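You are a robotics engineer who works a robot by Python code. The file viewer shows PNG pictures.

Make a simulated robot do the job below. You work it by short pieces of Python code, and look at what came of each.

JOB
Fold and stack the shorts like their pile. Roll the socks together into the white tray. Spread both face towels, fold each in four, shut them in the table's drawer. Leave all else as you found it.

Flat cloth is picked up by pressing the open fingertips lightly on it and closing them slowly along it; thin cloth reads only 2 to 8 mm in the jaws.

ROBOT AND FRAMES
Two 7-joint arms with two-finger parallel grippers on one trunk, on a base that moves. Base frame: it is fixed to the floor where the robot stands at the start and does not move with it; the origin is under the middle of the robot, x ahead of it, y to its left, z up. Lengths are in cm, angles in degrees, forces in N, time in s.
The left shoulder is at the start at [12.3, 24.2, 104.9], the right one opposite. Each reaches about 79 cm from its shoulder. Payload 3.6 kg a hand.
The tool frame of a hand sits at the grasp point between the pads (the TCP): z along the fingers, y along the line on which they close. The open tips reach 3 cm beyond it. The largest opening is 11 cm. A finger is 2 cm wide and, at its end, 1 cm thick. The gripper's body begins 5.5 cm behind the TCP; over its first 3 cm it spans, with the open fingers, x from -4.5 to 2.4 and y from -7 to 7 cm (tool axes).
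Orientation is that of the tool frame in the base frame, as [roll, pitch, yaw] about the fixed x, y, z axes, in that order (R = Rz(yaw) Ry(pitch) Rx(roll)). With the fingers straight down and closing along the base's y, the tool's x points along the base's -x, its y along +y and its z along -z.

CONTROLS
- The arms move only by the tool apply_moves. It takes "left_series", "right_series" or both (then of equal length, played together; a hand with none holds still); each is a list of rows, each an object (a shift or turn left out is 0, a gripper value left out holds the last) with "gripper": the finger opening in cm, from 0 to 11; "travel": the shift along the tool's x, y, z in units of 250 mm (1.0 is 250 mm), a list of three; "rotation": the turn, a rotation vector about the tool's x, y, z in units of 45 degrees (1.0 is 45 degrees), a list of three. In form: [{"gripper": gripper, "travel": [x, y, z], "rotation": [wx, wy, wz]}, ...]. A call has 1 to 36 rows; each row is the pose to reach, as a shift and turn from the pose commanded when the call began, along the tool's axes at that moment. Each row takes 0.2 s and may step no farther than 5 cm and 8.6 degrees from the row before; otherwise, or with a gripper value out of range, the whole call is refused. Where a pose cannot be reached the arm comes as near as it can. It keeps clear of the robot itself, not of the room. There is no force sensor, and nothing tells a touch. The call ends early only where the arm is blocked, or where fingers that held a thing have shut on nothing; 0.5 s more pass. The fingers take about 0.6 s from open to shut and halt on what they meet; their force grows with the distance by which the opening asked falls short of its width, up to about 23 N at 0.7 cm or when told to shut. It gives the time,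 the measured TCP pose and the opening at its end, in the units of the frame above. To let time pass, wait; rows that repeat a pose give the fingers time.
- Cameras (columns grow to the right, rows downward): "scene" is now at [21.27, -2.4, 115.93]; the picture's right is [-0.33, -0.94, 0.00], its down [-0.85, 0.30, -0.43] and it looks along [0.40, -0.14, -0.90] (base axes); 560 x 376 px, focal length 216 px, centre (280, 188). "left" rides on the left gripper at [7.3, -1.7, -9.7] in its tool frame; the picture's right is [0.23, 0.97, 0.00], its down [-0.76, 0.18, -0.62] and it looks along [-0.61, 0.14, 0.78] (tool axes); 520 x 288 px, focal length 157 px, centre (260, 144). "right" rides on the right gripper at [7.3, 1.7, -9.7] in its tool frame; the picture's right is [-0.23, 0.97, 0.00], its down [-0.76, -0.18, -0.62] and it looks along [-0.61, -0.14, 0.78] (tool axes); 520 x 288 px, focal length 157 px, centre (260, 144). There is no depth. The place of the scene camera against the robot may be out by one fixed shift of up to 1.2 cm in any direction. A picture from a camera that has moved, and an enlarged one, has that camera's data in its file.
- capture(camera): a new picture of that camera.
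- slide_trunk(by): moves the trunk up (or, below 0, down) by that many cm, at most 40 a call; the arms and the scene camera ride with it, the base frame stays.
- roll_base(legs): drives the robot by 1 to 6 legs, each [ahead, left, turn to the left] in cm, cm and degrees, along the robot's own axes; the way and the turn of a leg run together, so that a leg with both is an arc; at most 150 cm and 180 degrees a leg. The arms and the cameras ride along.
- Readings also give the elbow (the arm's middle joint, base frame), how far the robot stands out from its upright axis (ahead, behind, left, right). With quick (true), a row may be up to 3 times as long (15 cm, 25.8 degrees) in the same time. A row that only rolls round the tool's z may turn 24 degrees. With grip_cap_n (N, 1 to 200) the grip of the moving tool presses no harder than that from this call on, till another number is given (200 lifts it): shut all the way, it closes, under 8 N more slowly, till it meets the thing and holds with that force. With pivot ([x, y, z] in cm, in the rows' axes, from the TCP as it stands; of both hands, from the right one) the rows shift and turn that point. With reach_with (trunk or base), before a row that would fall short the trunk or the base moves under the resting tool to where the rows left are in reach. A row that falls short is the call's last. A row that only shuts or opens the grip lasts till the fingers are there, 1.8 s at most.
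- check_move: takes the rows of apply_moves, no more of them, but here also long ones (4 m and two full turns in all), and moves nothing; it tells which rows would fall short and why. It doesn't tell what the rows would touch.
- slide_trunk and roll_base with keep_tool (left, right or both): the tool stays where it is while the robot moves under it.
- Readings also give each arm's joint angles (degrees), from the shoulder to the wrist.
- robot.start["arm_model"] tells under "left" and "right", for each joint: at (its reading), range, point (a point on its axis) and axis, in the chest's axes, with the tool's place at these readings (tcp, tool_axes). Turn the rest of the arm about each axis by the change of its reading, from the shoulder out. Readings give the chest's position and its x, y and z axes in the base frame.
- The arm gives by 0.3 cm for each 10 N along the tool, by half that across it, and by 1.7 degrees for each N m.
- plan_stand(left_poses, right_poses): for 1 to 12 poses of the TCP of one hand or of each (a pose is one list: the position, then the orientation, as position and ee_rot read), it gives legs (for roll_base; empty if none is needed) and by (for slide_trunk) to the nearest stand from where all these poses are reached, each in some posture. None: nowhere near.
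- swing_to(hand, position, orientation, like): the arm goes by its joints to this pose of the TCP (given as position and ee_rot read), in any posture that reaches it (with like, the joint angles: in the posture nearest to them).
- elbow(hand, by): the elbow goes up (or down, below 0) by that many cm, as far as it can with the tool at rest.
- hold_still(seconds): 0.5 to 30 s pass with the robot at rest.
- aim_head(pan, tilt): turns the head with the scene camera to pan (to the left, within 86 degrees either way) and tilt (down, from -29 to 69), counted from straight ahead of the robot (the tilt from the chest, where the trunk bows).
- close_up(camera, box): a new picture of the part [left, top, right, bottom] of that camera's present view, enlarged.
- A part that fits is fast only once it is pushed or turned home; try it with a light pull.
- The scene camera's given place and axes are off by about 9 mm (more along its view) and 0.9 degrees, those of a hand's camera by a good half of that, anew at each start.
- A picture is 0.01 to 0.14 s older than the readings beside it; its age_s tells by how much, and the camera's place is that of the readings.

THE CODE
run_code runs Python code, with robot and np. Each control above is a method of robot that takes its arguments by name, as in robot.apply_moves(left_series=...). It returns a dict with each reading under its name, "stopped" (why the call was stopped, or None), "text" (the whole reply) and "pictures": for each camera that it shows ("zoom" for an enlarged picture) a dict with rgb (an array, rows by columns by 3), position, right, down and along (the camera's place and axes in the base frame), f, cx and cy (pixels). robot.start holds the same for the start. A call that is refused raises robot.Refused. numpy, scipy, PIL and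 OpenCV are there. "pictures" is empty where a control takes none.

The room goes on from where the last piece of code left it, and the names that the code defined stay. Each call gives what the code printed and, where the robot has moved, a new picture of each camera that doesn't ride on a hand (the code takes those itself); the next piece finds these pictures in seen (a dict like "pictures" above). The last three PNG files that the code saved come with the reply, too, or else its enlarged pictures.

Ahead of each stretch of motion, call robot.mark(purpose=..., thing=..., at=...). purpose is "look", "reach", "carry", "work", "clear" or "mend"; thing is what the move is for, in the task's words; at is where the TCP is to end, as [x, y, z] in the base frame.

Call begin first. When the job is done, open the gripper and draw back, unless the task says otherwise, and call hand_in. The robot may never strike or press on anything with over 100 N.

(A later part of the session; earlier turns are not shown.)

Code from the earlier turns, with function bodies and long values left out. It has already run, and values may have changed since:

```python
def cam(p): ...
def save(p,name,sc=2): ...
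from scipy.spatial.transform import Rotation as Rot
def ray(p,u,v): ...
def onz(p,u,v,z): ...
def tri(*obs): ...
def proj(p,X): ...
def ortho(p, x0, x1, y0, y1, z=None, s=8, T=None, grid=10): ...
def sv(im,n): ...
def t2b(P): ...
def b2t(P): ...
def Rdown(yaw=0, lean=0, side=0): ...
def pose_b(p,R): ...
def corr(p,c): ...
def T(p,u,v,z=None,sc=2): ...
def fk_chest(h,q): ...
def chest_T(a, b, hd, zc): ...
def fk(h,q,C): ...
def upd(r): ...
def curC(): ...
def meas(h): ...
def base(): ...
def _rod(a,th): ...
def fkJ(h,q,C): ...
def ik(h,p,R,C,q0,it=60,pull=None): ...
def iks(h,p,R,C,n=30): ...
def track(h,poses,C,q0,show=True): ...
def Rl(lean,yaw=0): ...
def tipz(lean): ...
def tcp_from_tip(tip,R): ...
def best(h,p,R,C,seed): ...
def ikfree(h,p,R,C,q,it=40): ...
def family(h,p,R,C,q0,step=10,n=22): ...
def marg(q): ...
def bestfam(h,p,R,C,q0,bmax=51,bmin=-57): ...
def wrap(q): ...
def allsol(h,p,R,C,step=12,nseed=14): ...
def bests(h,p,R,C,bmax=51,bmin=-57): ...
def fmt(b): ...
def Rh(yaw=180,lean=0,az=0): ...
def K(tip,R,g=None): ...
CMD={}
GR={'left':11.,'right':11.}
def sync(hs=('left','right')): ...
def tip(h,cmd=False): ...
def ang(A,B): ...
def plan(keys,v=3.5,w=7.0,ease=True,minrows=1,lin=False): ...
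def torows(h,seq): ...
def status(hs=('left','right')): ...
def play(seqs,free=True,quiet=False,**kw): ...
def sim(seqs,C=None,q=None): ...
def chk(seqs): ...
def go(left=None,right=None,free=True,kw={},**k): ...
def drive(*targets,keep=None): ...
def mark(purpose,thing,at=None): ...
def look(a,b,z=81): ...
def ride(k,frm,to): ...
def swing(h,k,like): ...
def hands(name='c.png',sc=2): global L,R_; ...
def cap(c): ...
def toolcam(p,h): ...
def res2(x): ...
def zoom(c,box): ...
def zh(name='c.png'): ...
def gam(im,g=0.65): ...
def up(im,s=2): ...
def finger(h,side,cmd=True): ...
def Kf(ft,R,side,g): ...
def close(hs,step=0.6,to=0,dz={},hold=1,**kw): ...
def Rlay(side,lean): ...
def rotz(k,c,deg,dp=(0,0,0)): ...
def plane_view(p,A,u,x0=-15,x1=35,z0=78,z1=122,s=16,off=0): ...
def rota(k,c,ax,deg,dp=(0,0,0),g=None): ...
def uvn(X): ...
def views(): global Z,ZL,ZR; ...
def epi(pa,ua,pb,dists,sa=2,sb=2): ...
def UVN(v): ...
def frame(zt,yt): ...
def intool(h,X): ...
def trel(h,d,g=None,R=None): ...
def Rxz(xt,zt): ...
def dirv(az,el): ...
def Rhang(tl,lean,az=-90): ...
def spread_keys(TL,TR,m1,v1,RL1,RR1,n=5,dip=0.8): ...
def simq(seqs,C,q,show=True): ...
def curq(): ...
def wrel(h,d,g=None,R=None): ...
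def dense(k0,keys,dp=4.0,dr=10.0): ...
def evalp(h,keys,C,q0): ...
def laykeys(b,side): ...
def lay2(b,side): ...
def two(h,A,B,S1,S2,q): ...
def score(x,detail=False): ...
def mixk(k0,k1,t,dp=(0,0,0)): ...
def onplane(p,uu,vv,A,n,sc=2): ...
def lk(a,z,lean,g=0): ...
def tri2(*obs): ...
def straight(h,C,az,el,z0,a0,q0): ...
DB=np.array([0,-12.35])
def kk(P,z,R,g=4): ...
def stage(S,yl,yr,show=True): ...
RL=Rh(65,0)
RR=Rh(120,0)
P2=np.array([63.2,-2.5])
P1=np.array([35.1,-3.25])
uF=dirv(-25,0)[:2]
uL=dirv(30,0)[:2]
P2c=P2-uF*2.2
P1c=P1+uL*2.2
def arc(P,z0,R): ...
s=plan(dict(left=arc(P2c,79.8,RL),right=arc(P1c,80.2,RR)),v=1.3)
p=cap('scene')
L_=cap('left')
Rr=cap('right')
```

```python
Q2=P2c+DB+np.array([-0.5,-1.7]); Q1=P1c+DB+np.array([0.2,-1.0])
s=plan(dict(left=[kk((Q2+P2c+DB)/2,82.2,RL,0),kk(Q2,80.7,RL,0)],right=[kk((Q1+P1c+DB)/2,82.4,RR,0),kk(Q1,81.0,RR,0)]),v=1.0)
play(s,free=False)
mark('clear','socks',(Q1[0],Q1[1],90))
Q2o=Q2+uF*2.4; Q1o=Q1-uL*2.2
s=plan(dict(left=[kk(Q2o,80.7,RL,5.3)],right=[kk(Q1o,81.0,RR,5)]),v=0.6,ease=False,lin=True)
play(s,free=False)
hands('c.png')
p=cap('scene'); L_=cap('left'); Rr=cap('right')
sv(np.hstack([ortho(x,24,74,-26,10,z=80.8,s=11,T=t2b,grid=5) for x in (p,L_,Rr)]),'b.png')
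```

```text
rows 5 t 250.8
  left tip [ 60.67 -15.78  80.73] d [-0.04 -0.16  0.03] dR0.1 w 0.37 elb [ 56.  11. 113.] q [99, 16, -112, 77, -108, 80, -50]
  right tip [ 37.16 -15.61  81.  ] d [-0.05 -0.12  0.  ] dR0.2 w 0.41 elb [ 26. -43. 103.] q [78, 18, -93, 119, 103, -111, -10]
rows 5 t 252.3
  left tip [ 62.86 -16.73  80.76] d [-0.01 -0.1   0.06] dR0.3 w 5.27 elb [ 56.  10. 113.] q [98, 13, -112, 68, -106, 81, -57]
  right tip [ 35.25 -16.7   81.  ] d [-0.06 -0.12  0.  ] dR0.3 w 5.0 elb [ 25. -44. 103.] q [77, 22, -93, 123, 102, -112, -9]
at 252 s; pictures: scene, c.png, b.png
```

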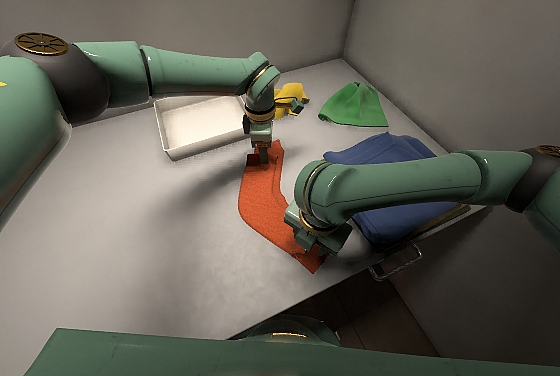

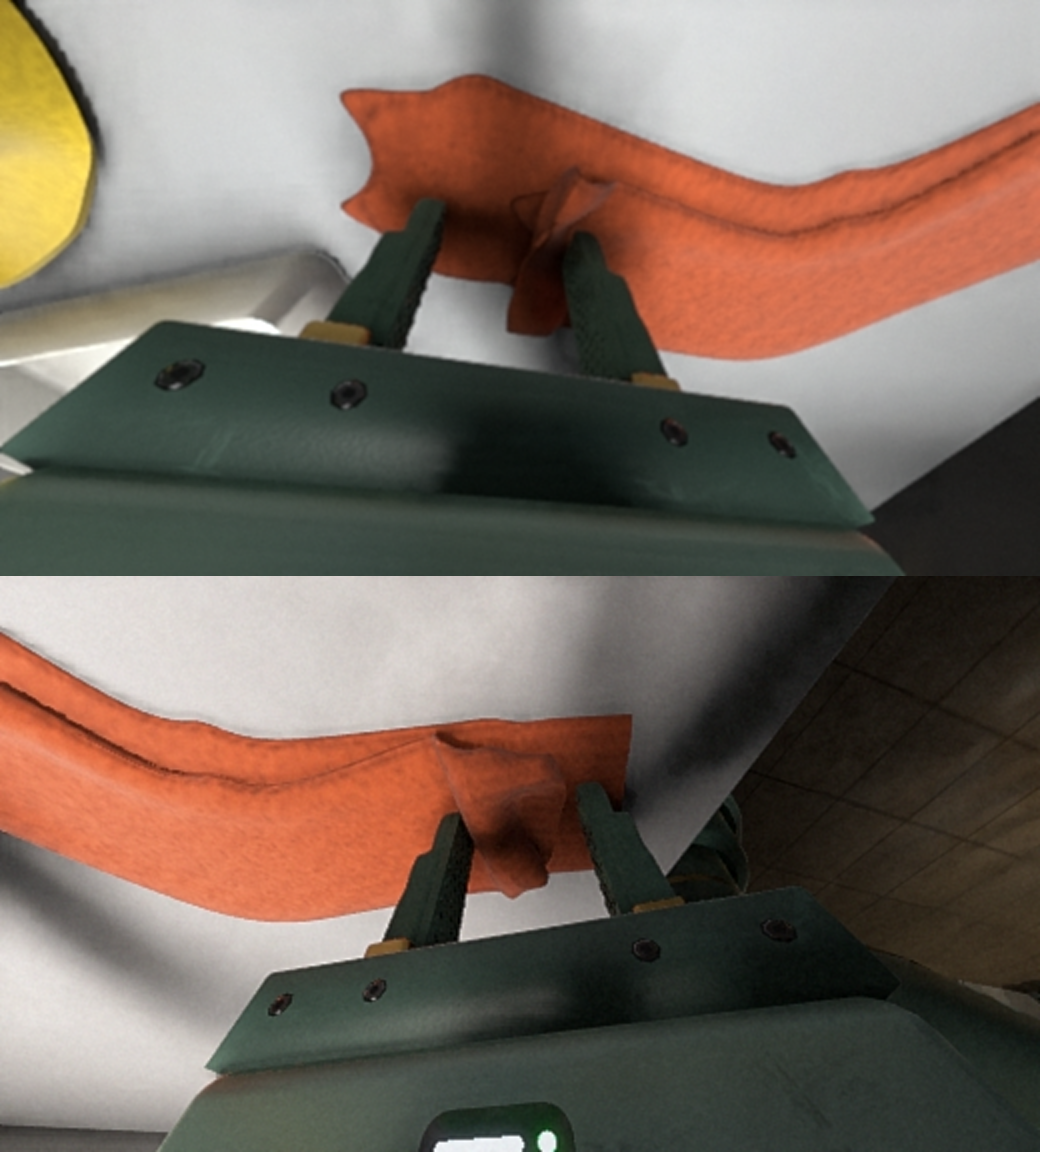

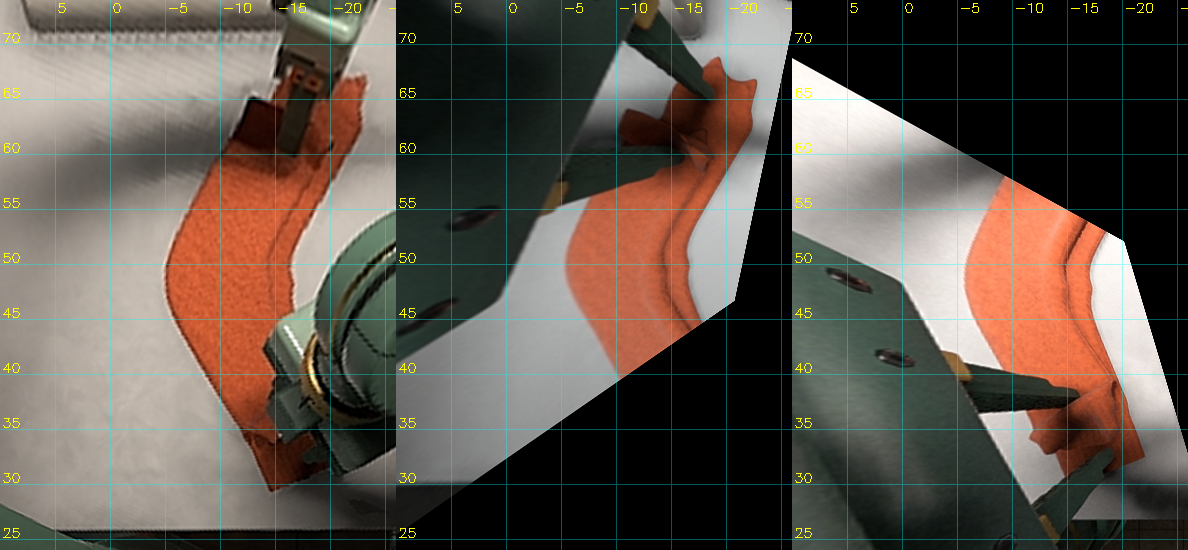

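```python
mark('reach','socks',(Q2o[0],Q2o[1],83))
Q3=Q2o+np.array([-0.2,-0.5])
RLt=Rh(65,2.2,155)
s=plan(dict(left=[kk(Q3,79.95,RLt,5.3)],right=[kk(Q1o,86.5,RR,5)]),v=2.0,minrows=3)
play(s,free=False)
```

```text
rows 5 t 253.6
  left tip [ 62.62 -17.19  80.08] d [-0.06 -0.06  0.13] dR0.1 w 5.27 elb [ 56.   8. 112.] q [97, 11, -112, 64, -105, 82, -60]
  right tip [ 35.24 -16.68  86.54] d [-0.07 -0.09  0.04] dR0.4 w 5.0 elb [ 26. -44. 108.] q [86, 21, -91, 127, 113, -113, -5]
at 254 s; pictures: scene
```

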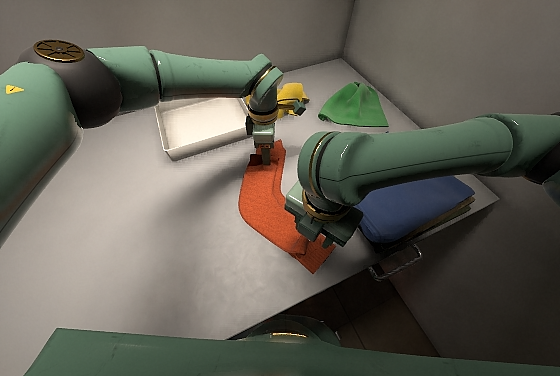

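```python
mark('work','socks',(Q3[0],Q3[1],83))
close(['left'],step=0.7,dz={'left':-0.1})
hands('c.png')
z1=zoom('left',[170,40,350,200]); save(z1,'a.png',2)
```

```text
rows 9 t 261.4
  left tip [ 62.64 -17.26  80.11] d [-0.05 -0.12  0.26] dR0.2 w 0.68 elb [ 56.   8. 112.] q [97, 11, -112, 64, -105, 82, -60]
at 262 s; pictures: scene, c.png, a.png
```

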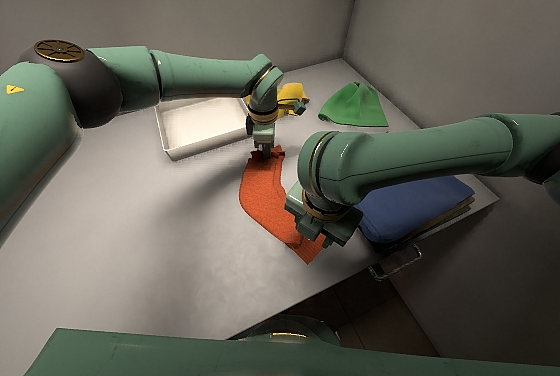

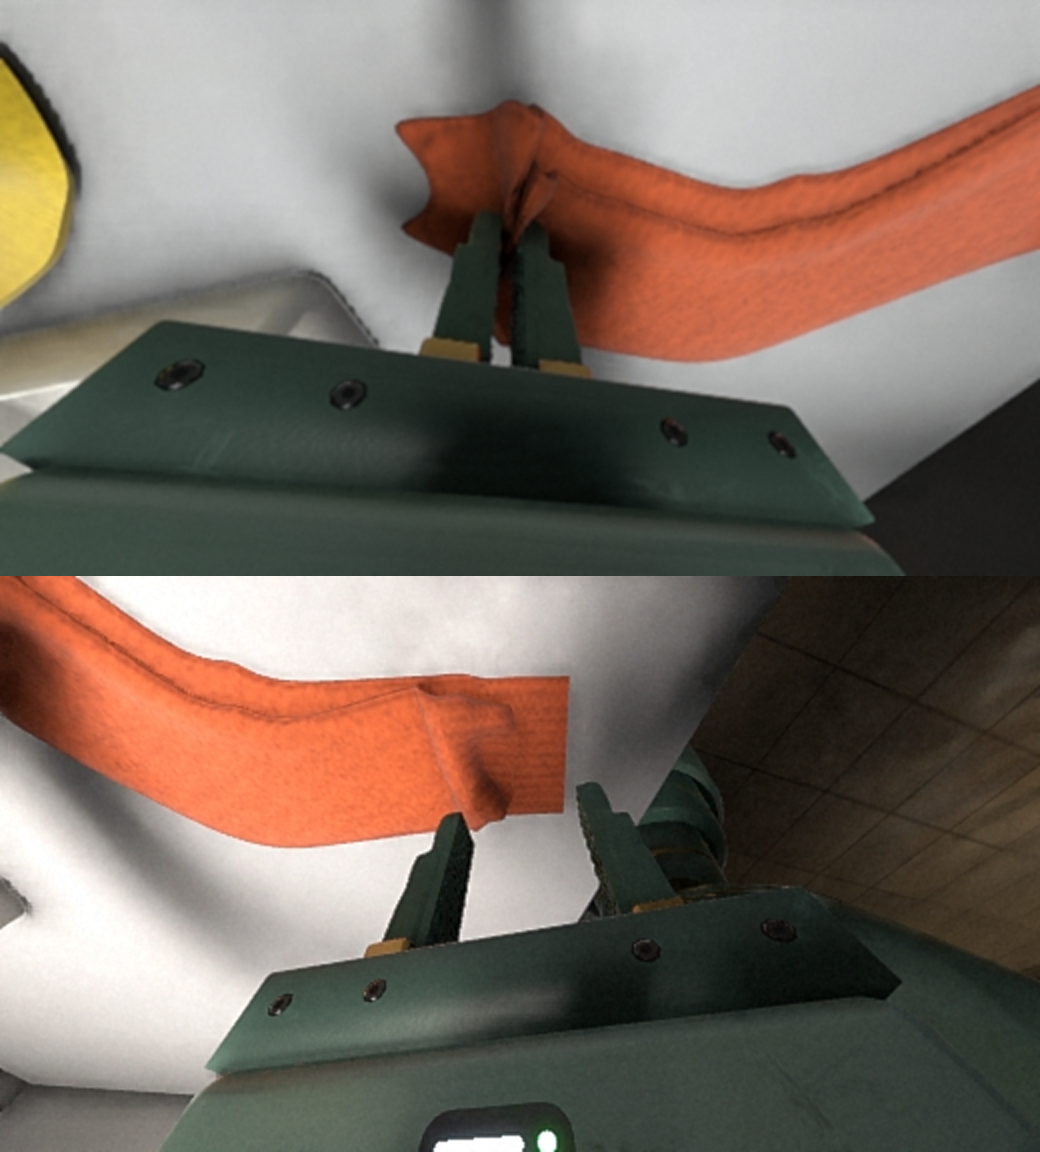

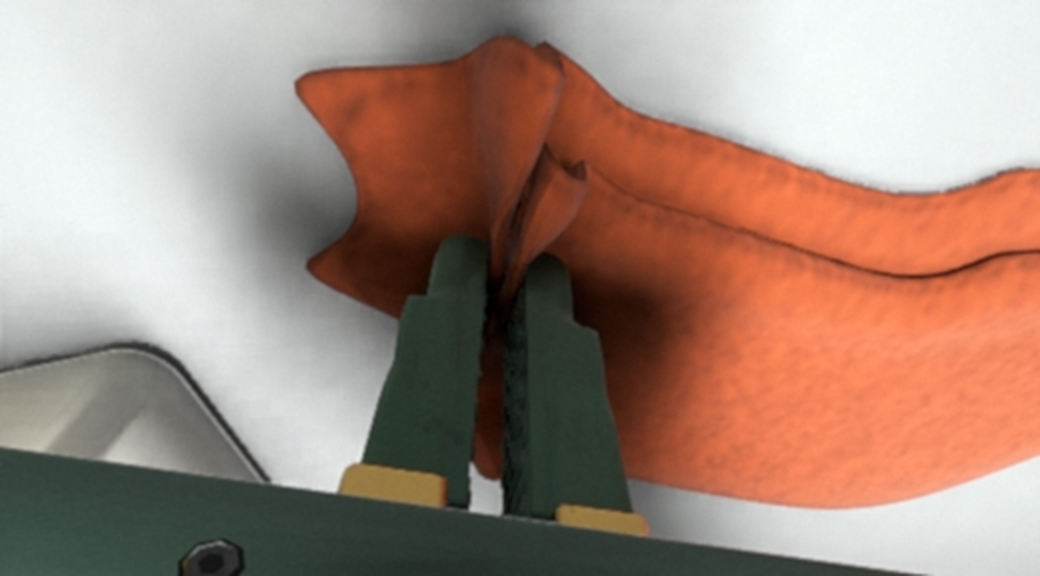

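```python
C=curC()
def xdown_s(x):
    # roll sum s at which tool x points most nearly down (near -300)
    ss=np.arange(-340,-240,1.0); zz=[fk('right',np.r_[x,s_/2,0,s_/2],C)[1][2,0] for s_ in ss]
    return ss[int(np.argmin(zz))]
for az in (55,65):
  for el,z0 in [(0,104),(12,109),(15,110),(0,99),(-12,92),(-15,95)]:
    for a0 in (50,55):
        x,c=straight('right',C,az,el,z0,a0,[70,30,-80,100]); f=fk('right',np.r_[x,0,0,0],C)
        print(az,el,z0,a0,np.round(x),'%.1f'%c,'tcp',np.round(f[0]),'elb',np.round(f[2][3]),'s0',xdown_s(x))
```

```text
55 0 104 50 [ 78.  34. -87. 116.] 0.0 tcp [ 50. -11. 104.] elb [ 20. -48. 105.] s0 -290.0
55 0 104 55 [ 80.  22. -87. 105.] 0.0 tcp [ 55.  -7. 104.] elb [ 25. -44. 105.] s0 -289.0
55 12 109 50 [ 68.  28. -74. 117.] 0.0 tcp [ 50.  -8. 109.] elb [ 21. -45. 100.] s0 -296.0
55 12 109 55 [ 70.  15. -75. 104.] 0.0 tcp [ 55.  -4. 109.] elb [ 26. -41. 100.] s0 -297.0
55 15 110 50 [ 65.  25. -71. 117.] 0.0 tcp [ 50.  -8. 110.] elb [ 21. -44.  99.] s0 -298.0
55 15 110 55 [ 67.  12. -73. 103.] 0.0 tcp [ 55.  -2. 110.] elb [ 26. -39.  99.] s0 -300.0
55 0 99 50 [ 69.  29. -86. 112.] 0.0 tcp [50. -8. 99.] elb [ 21. -46. 100.] s0 -299.0
55 0 99 55 [ 71.  17. -86. 100.] 0.0 tcp [55. -3. 99.] elb [ 25. -41. 100.] s0 -298.0
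55 -12 92 50 [ 76.  30. -98. 108.] 0.0 tcp [ 50. -10.  92.] elb [ 21. -47. 103.] s0 -297.0
55 -12 92 55 [ 78.  18. -98.  96.] 0.0 tcp [55. -6. 92.] elb [ 26. -42. 103.] s0 -293.0
55 -15 95 50 [  87.   33. -104.  112.] 0.0 tcp [ 50. -13.  95.] elb [ 21. -49. 108.] s0 -288.0
55 -15 95 55 [  88.   21. -103.  100.] 0.0 tcp [55. -8. 95.] elb [ 26. -45. 108.] s0 -285.0
65 0 104 50 [ 81.  17. -91. 109.] 0.0 tcp [ 50.   0. 104.] elb [ 27. -42. 105.] s0 -289.0
65 0 104 55 [ 81.  -2. -91.  90.] 0.0 tcp [ 55.   9. 104.] elb [ 32. -33. 105.] s0 -289.0
65 12 109 50 [ 71.   9. -80. 107.] 0.0 tcp [ 50.   4. 109.] elb [ 28. -38. 100.] s0 -297.0
65 12 109 55 [ 70. -19. -81.  79.] 0.1 tcp [ 55.  18. 109.] elb [ 32. -23. 101.] s0 -303.0
65 15 110 50 [ 68.   6. -78. 106.] 0.0 tcp [ 50.   5. 110.] elb [ 28. -36.  99.] s0 -300.0
65 15 110 55 [ 67. -18. -78.  81.] 0.7 tcp [ 54.  18. 110.] elb [ 32. -23. 100.] s0 -305.0
65 0 99 50 [ 72.  10. -91. 102.] 0.0 tcp [50.  4. 99.] elb [ 27. -38. 100.] s0 -298.0
65 0 99 55 [ 70. -19. -91.  73.] 0.1 tcp [55. 19. 99.] elb [ 32. -23. 101.] s0 -300.0
65 -12 92 50 [  79.   13. -102.  100.] 0.0 tcp [50.  1. 92.] elb [ 28. -40. 103.] s0 -294.0
65 -12 92 55 [  77.  -12. -102.   76.] 0.0 tcp [55. 13. 92.] elb [ 33. -28. 103.] s0 -290.0
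65 -15 95 50 [  89.   17. -106.  105.] 0.0 tcp [50. -2. 95.] elb [ 28. -43. 108.] s0 -286.0
65 -15 95 55 [  88.   -2. -105.   87.] 0.0 tcp [55.  7. 95.] elb [ 33. -34. 108.] s0 -282.0
at 262 s; pictures: none, as the robot has not moved
```

```python
xw,c=straight('right',C,60,10,109,53,[70,30,-80,100]); s0=xdown_s(xw)
qW0=np.r_[xw,s0/2+4,0,s0/2-4]; fW=fk('right',qW0,C); print(np.round(qW0),fW[0],fW[2][3],np.round(fW[1],2))
qa=curq()['right']
for t in np.linspace(0,1,9):
    f=fk('right',qa+(qW0-qa)*t,C); print('%.2f'%t,np.round(f[0]),np.round(f[1][:,2],2),'wrist',np.round(f[2][5]))
dW=fW[1][:,2]; H=fW[0]+12*dW; print(H)
RA=Rh(60,0)
s=plan(dict(left=[K((59,-14,92),RL,0),K((55,-5,106),Rh(62,0),0),K((H[0],H[1],114),RA,0)]),v=2.2)
sim(s)
```

```text
[  74.   14.  -79.  106. -143.    0. -151.] [ 53.    -0.75 109.02] [ 27.05 -40.35 101.87] [[ 0.09 -0.87  0.49]
 [ 0.15  0.5   0.85]
 [-0.98 -0.    0.17]]
0.00 [ 35. -17.  90.] [ 0.  0. -1.] wrist [ 35. -17. 109.]
0.12 [ 45. -15.  91.] [ 0.45  0.09 -0.89] wrist [ 36. -17. 108.]
0.25 [ 53. -14.  97.] [ 0.8   0.15 -0.58] wrist [ 37. -17. 108.]
0.38 [ 57. -12. 105.] [ 0.96  0.23 -0.16] wrist [ 38. -17. 108.]
0.50 [ 57. -10. 112.] [0.91 0.34 0.24] wrist [ 40. -17. 107.]
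0.62 [ 54.  -7. 116.] [0.72 0.51 0.48] wrist [ 41. -17. 107.]
0.75 [ 51.  -4. 116.] [0.51 0.69 0.51] wrist [ 42. -17. 107.]
0.88 [ 51.  -1. 113.] [0.42 0.83 0.37] wrist [ 43. -17. 106.]
1.00 [ 53.  -1. 109.] [0.49 0.85 0.17] wrist [ 44. -17. 106.]
[ 58.91   9.48 111.1 ]
   left 0 [ 63. -17.  84.] [  98.   12. -112.   66. -105.   83.  -59.] err0.0 elb [ 56.   9. 113.]
   left 3 [ 61. -16.  90.] [ 106.   17. -111.   79. -105.   86.  -54.] err0.0 elb [ 57.  11. 117.]
   left 7 [ 58. -13.  97.] [ 116.   24. -109.   93. -104.   92.  -50.] err0.0 elb [ 57.  15. 122.]
   left 11 [ 56.  -8. 105.] [ 126.   32. -106.  104. -100.  100.  -53.] err0.0 elb [ 56.  20. 127.]
   left 14 [ 55.  -4. 110.] [ 133.   38. -106.  109.  -98.  106.  -58.] err0.0 elb [ 54.  25. 129.]
   left 18 [ 56.   3. 114.] [ 143.   49. -109.  111.  -98.  115.  -72.] err0.0 elb [ 52.  31. 130.]
   left 22 [ 59.   9. 117.] [ 152.   57. -116.  108. -103.  125.  -89.] err0.0 elb [ 49.  36. 129.]
   left max elbow b 36 min 9, minz 113 maxerr 0.0 minmarg 18
at 262 s; pictures: none, as the robot has not moved
```

```python
mark('carry','socks',(H[0],H[1],117))
play(s)
mark('reach','socks',fW[0])
swing('right',(fW[0],fW[1],5),qW0)
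hands('c.png')
p=cap('scene'); save(p,'a.png',2)
```

```text
rows 23 t 267.0
  left tip [ 58.88   9.35 114.11] d [-0.02 -0.13  0.11] dR0.4 w 0.68 elb [ 49.  36. 130.] q [153, 57, -116, 108, -102, 125, -89]
None
  right tip [ 54.53   1.82 109.57] d [0.05 0.01 0.03] dR0.2 w 5.0 elb [ 27. -40. 102.] q [74, 14, -80, 106, -139, 0, -155]
at 272 s; pictures: scene, c.png, a.png
```

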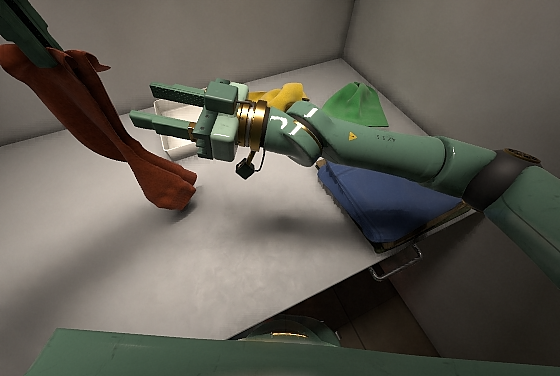

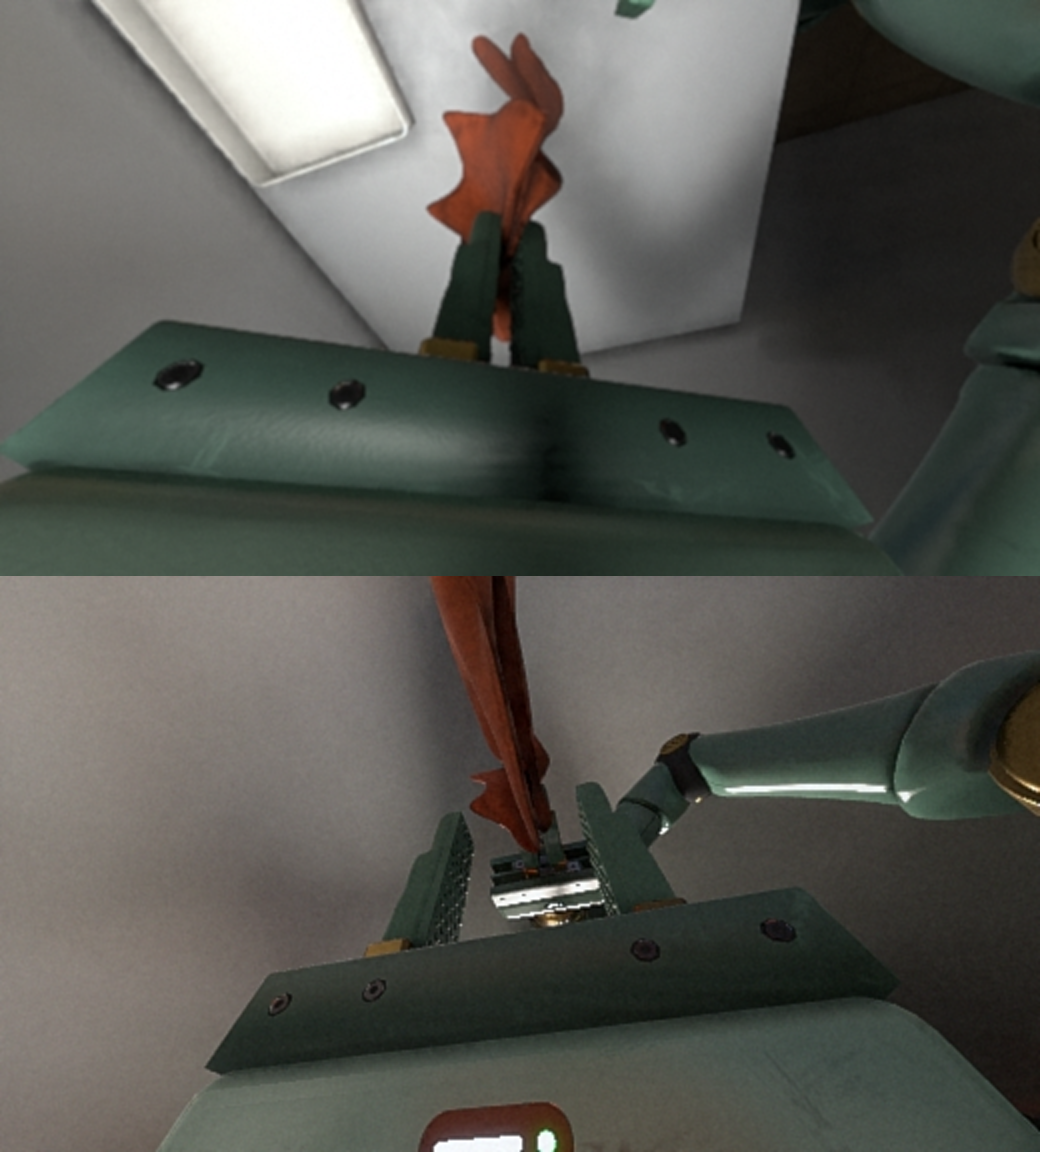

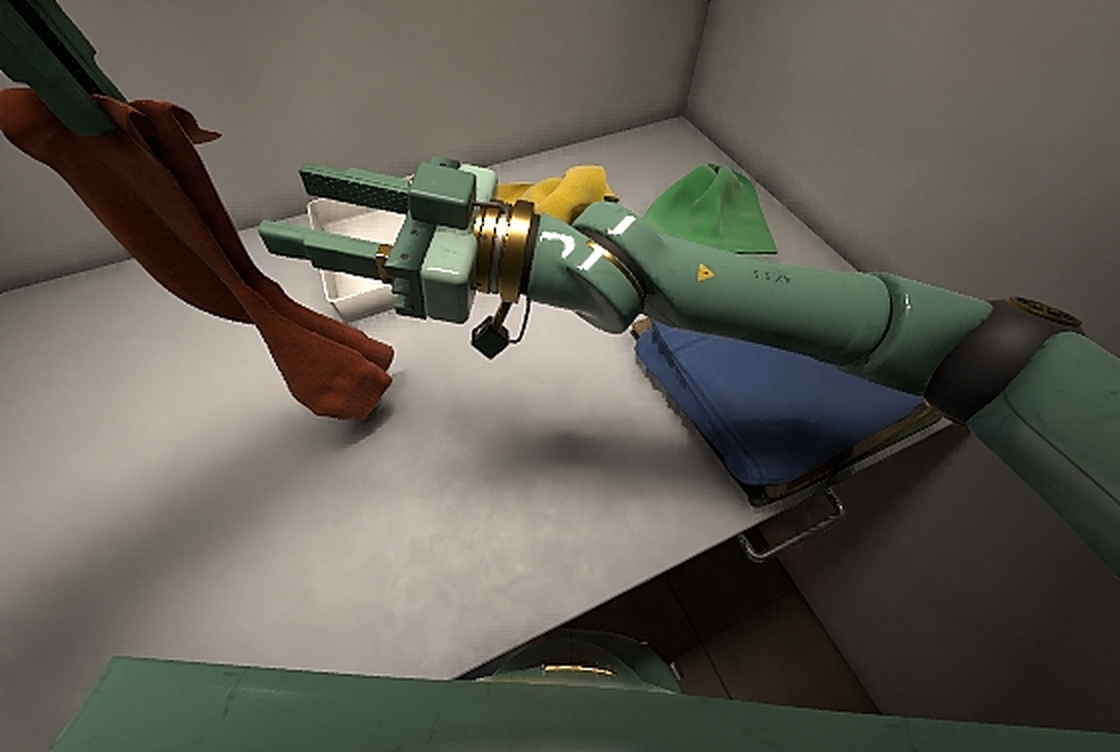

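```python
p=cap('scene'); A=tip('left'); u=dirv(-120,0)
im=plane_view(p,A,u,-12,24,78,120,18,0); sv(gam(im,0.6),'a.png')
z2=zoom('scene',[0,20,230,230]); sv(gam(up(z2['rgb'],2),0.6),'b.png')
z1=zoom('right',[190,0,330,170]); z3=zoom('left',[190,0,330,170]); sv(gam(np.vstack([up(z1['rgb'],2),up(z3['rgb'],2)]),0.7),'c.png')
```

```text
at 272 s; pictures: a.png, b.png, c.png
```

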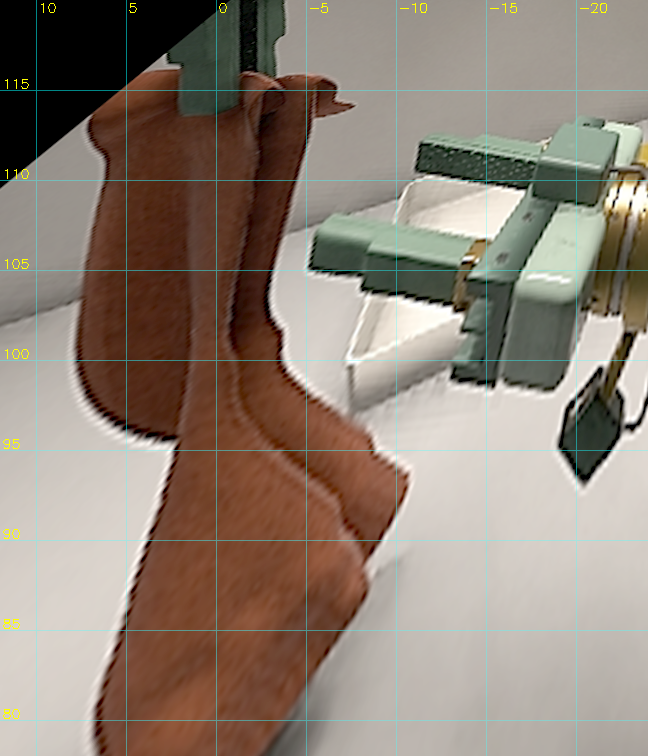

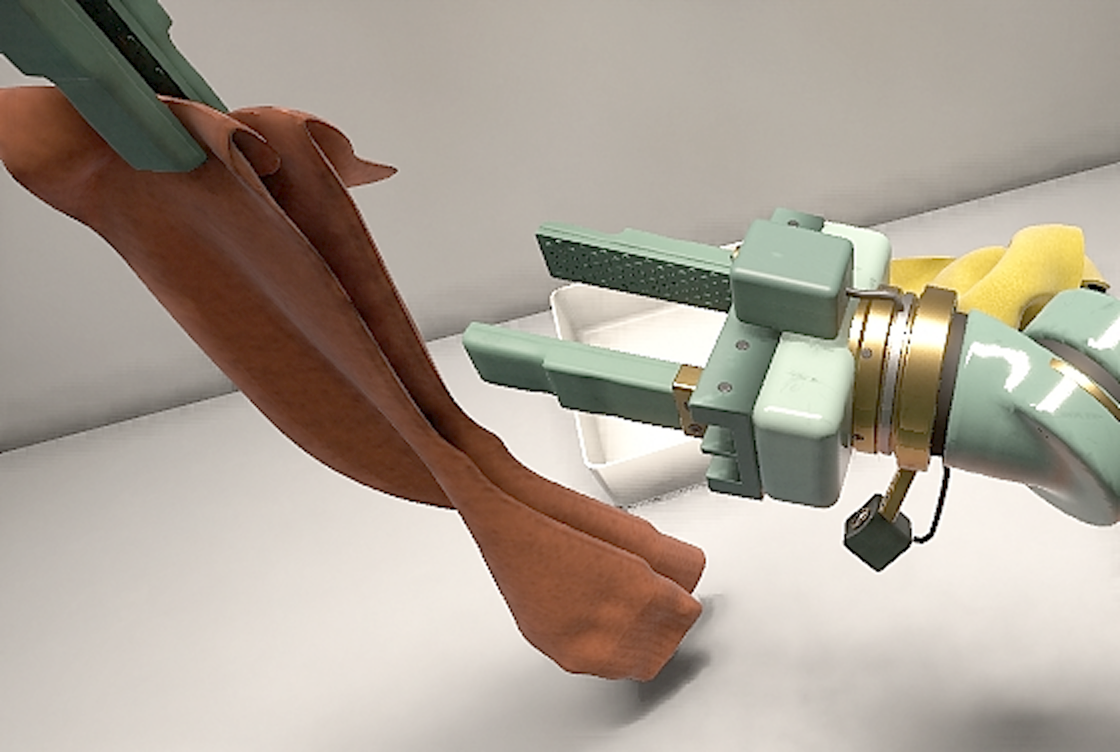

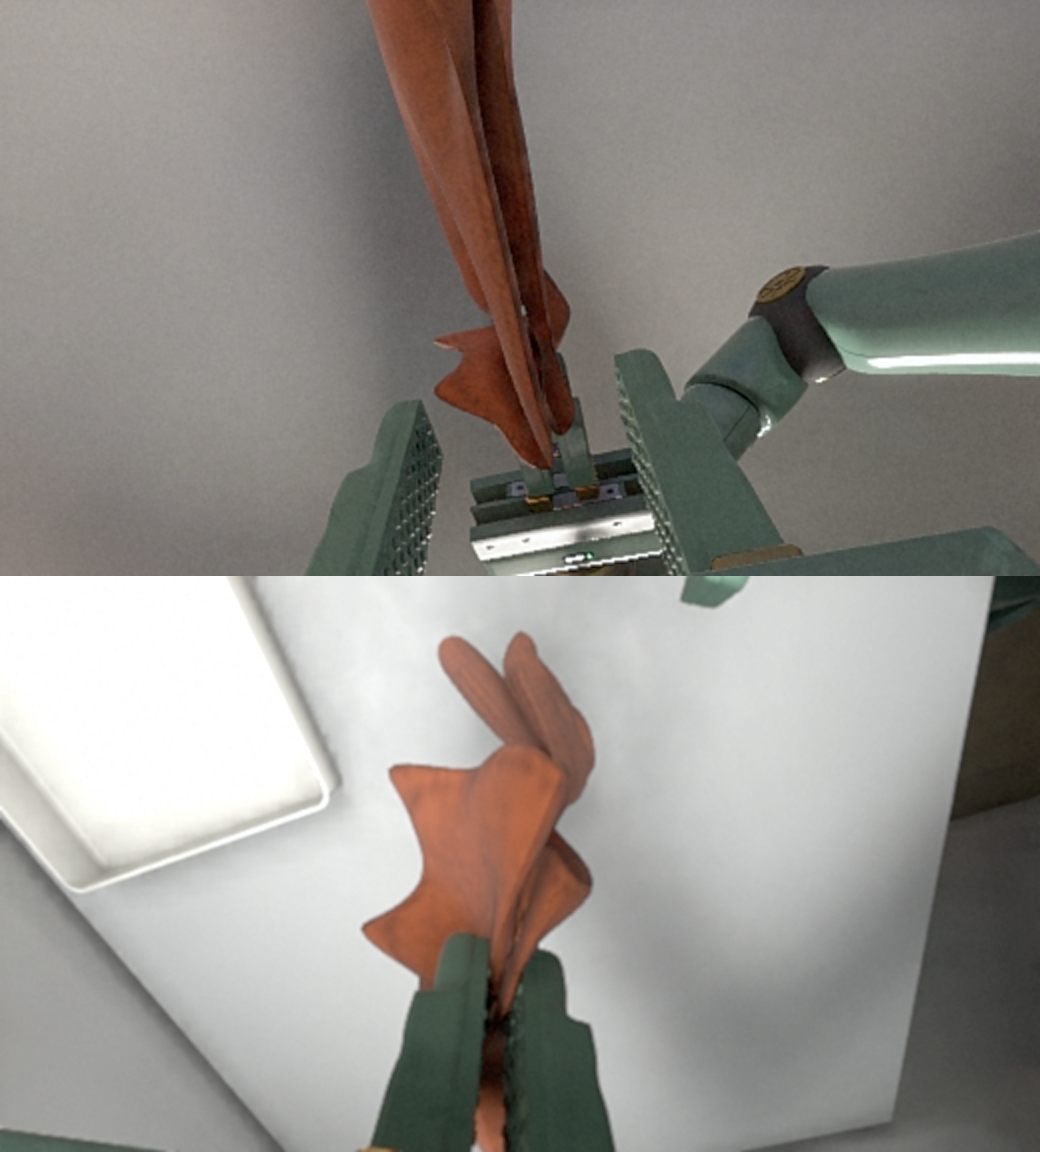

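```python
TB=meas('right')[0]; dW=meas('right')[1][:,2]
GR['right']=5
Ain=TB+np.array([0,0,1.6])+0.1*dirv(60,0)
mark('work','socks',Ain+np.array([0,0,3]))
s=plan(dict(left=[K(Ain+7.5*dirv(60,0)+np.array([0,0,1.6]),RA,0),K(Ain,RA,0)]),v=1.4)
play(s)
hands('c.png')
z2=zoom('scene',[60,10,290,220]); sv(gam(up(z2['rgb'],2),0.6),'b.png')
```

```text
rows 11 t 275.0
  left tip [ 53.02  -0.61 110.5 ] d [-0.09  0.04 -0.15] dR0.2 w 0.68 elb [ 52.  28. 130.] q [140, 44, -105, 114, -95, 112, -62]
at 276 s; pictures: scene, c.png, b.png
```

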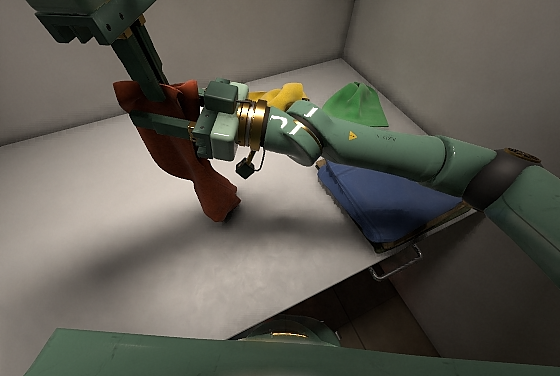

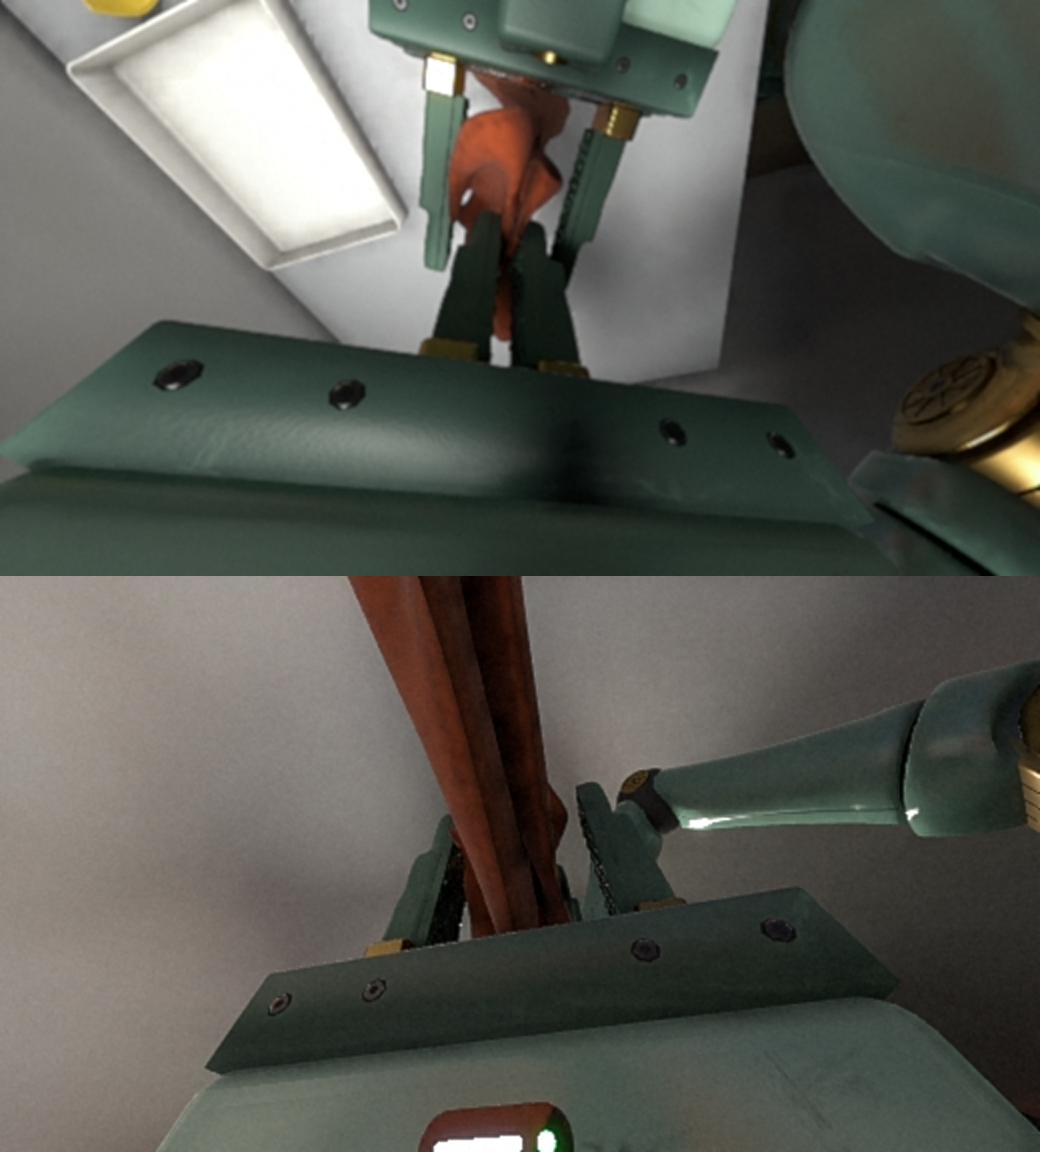

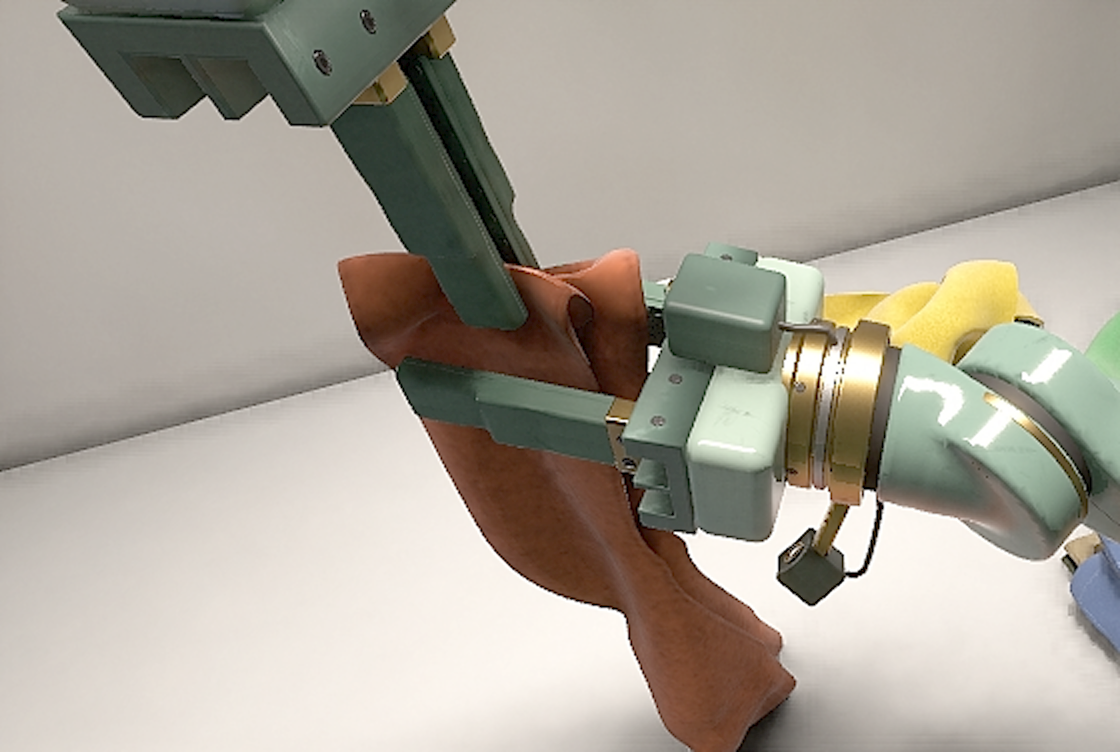

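```python
s=plan(dict(right=[(CMD['right'][0],CMD['right'][1],0)]),minrows=2)
print([x[2] for x in s['right']])
play(s,free=False)
```

```text
[np.float64(4.166666666666666), np.float64(2.499999999999999), np.float64(0.833333333333333), np.float64(0.0)]
rows 4 t 279.2
  right tip [ 54.49   1.82 109.55] d [-0.04 -0.01 -0.02] dR0.3 w 0.78 elb [ 27. -40. 102.] q [74, 14, -80, 106, -139, 0, -154]
at 279 s; pictures: scene
```

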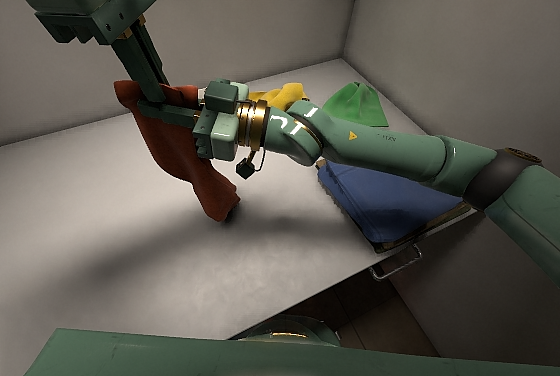

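```python
mark('clear','socks',Ain+np.array([4,7,8]))
s=plan(dict(left=[K(Ain+np.array([0,0,0.4]),RA,2.5),K(Ain+np.array([0.6,1,4.5]),RA,4),K(Ain+8*dirv(60,0)+np.array([0,0,5.5]),RA,7)]),v=1.6)
play(s)
q=curq()['right']; f0=fk('right',q,C); f1=fk('right',q+np.array([0,0,0,0,0,0,10.]),C)
print(Rot.from_matrix(f0[1].T@f1[1]).as_rotvec(degrees=True), q)
def rollrows(total,step=18,g=0):
    n=int(np.ceil(abs(total)/step)); return [dict(gripper=g,rotation=[0,0,total*(i+1)/n/45]) for i in range(n)]
for sg in (1,-1):
    r=robot.check_move(right_series=rollrows(sg*615,23)); print(sg,r['text'][:600])
hands('c.png')
```

```text
rows 10 t 281.8
  left tip [ 57.11   6.28 116.23] d [0.02 0.   0.08] dR0.4 w 7.07 elb [ 50.  33. 131.] q [151, 52, -112, 106, -100, 126, -85]
[ 0. -0. 10.] [  74.    14.   -79.5  105.8 -139.3    0.  -154.6]
Traceback (most recent call last):
  File "code133", line 9, in <module>
    r=robot.check_move(right_series=rollrows(sg*615,23)); print(sg,r['text'][:600])
Refused: 9.11111111111111 is not a number from -8.88889 to 8.88889
at 282 s; pictures: scene
```

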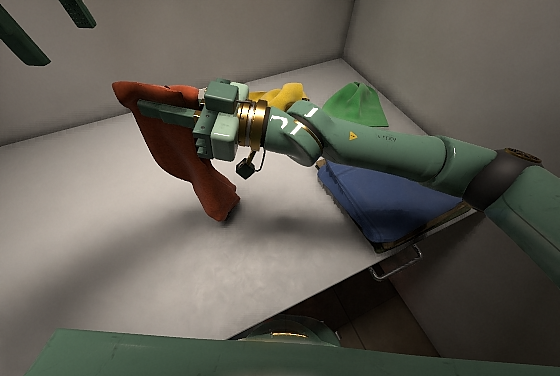

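```python
def rollrows(total,step=18,g=0):
    n=int(np.ceil(abs(total)/step)); return [dict(gripper=g,rotation=[0,0,((total*(i+1)/n+180)%360-180)/45]) for i in range(n)]
for tot in (300,610):
    r=robot.check_move(right_series=rollrows(tot,20)); print(tot,r['text'][:900])
hands('c.png')
```

```text
300 right hand would fall short: row 9, 10, 11, 12, 13, 14, 15 (row 9: joint 5, 7 at its end (1 is at the shoulder); short by 0.2 cm and 137.0 degrees; another posture of the arm reaches the last pose; with reach_with the robot looks for a place from which the rows are in reach)
610 right hand would fall short: row 10, 11, 12, 13, 14, 15, 16, 28, 29, 30, 31 (row 10: joint 5, 7 at its end (1 is at the shoulder); short by 0.2 cm and 120.0 degrees; another posture of the arm reaches the last pose; with reach_with the robot looks for a place from which the rows are in reach)
at 282 s; pictures: scene, c.png
```

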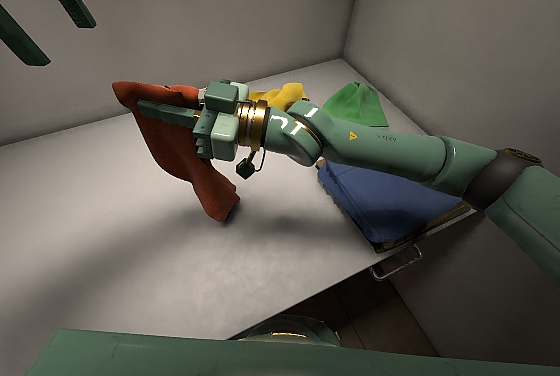

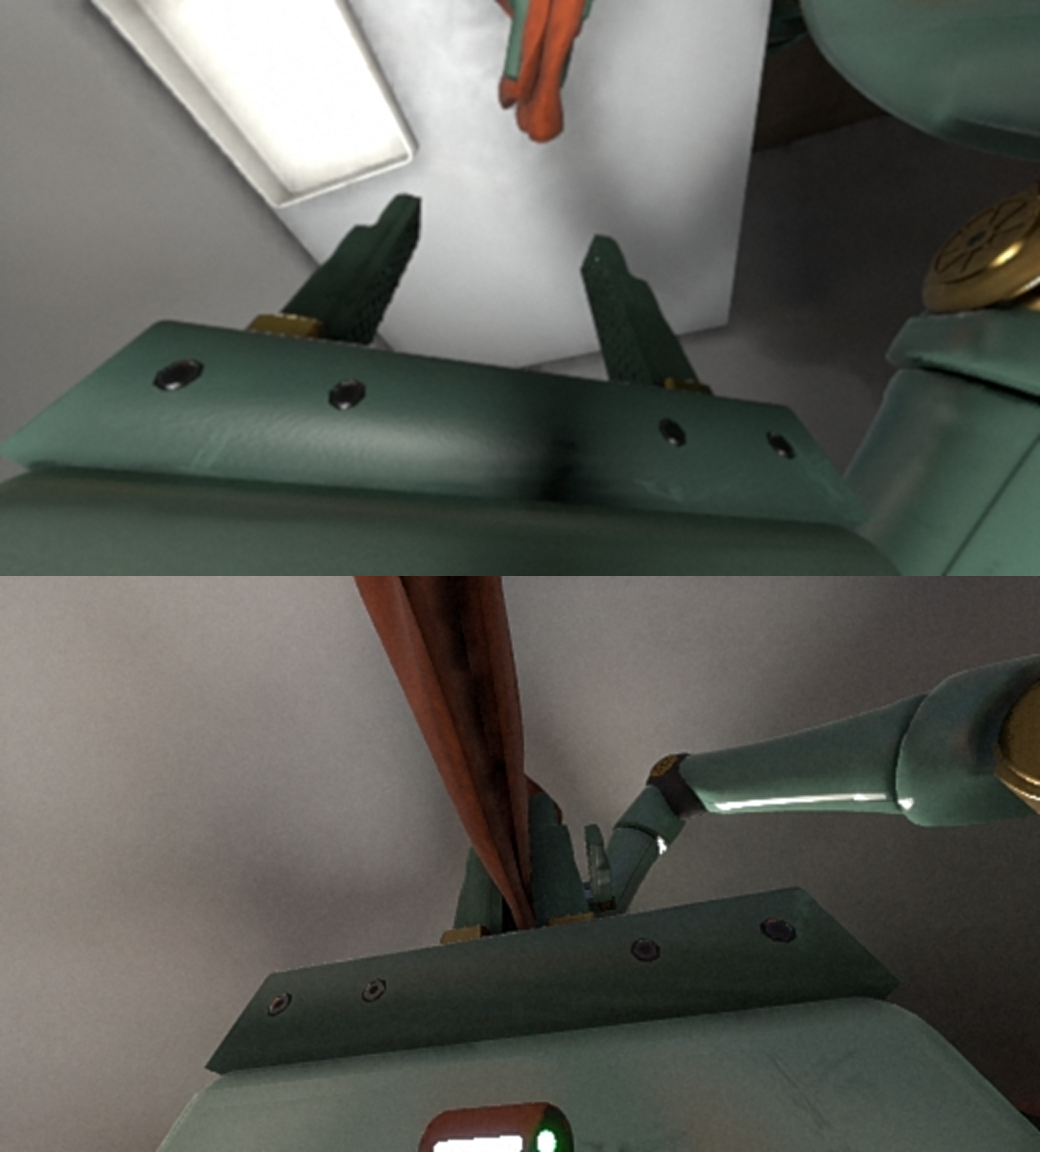

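```python
def rollrows(total,step=18,g=0):
    n=int(np.ceil(abs(total)/step)); return [dict(gripper=g,rotation=[0,0,(total*(i+1)/n)/45]) for i in range(n)]
r=robot.check_move(right_series=rollrows(395,20)); print(r['text'][:500])
def wind(total,step=18):
    r=robot.apply_moves(right_series=rollrows(total,step)); upd(r); print(r['stopped'])
    CMD['right']=(CMD['right'][0],CMD['right'][1]@Rot.from_euler('z',total,degrees=True).as_matrix())
    status()
print(type(CMD['right']),len(CMD['right']))
mark('work','socks',TB)
if 'every row' in r['text']:
    wind(240)
    hands('c.png')
    z2=zoom('scene',[60,10,290,220]); sv(gam(up(z2['rgb'],2),0.6),'b.png')
```

```text
every row is in reach
<class 'tuple'> 2
None
  left tip [ 57.09   6.25 116.25] d [-0.02 -0.02  0.02] dR0.0 w 7.07 elb [ 49.  33. 132.] q [153, 51, -113, 106, -98, 125, -85]
  right tip [ 54.52   1.81 109.52] d [-0.01 -0.01 -0.05] dR0.3 w 0.68 elb [ 23. -30.  91.] q [45, -1, -48, 106, -113, 40, 14]
at 286 s; pictures: scene, c.png, b.png
```

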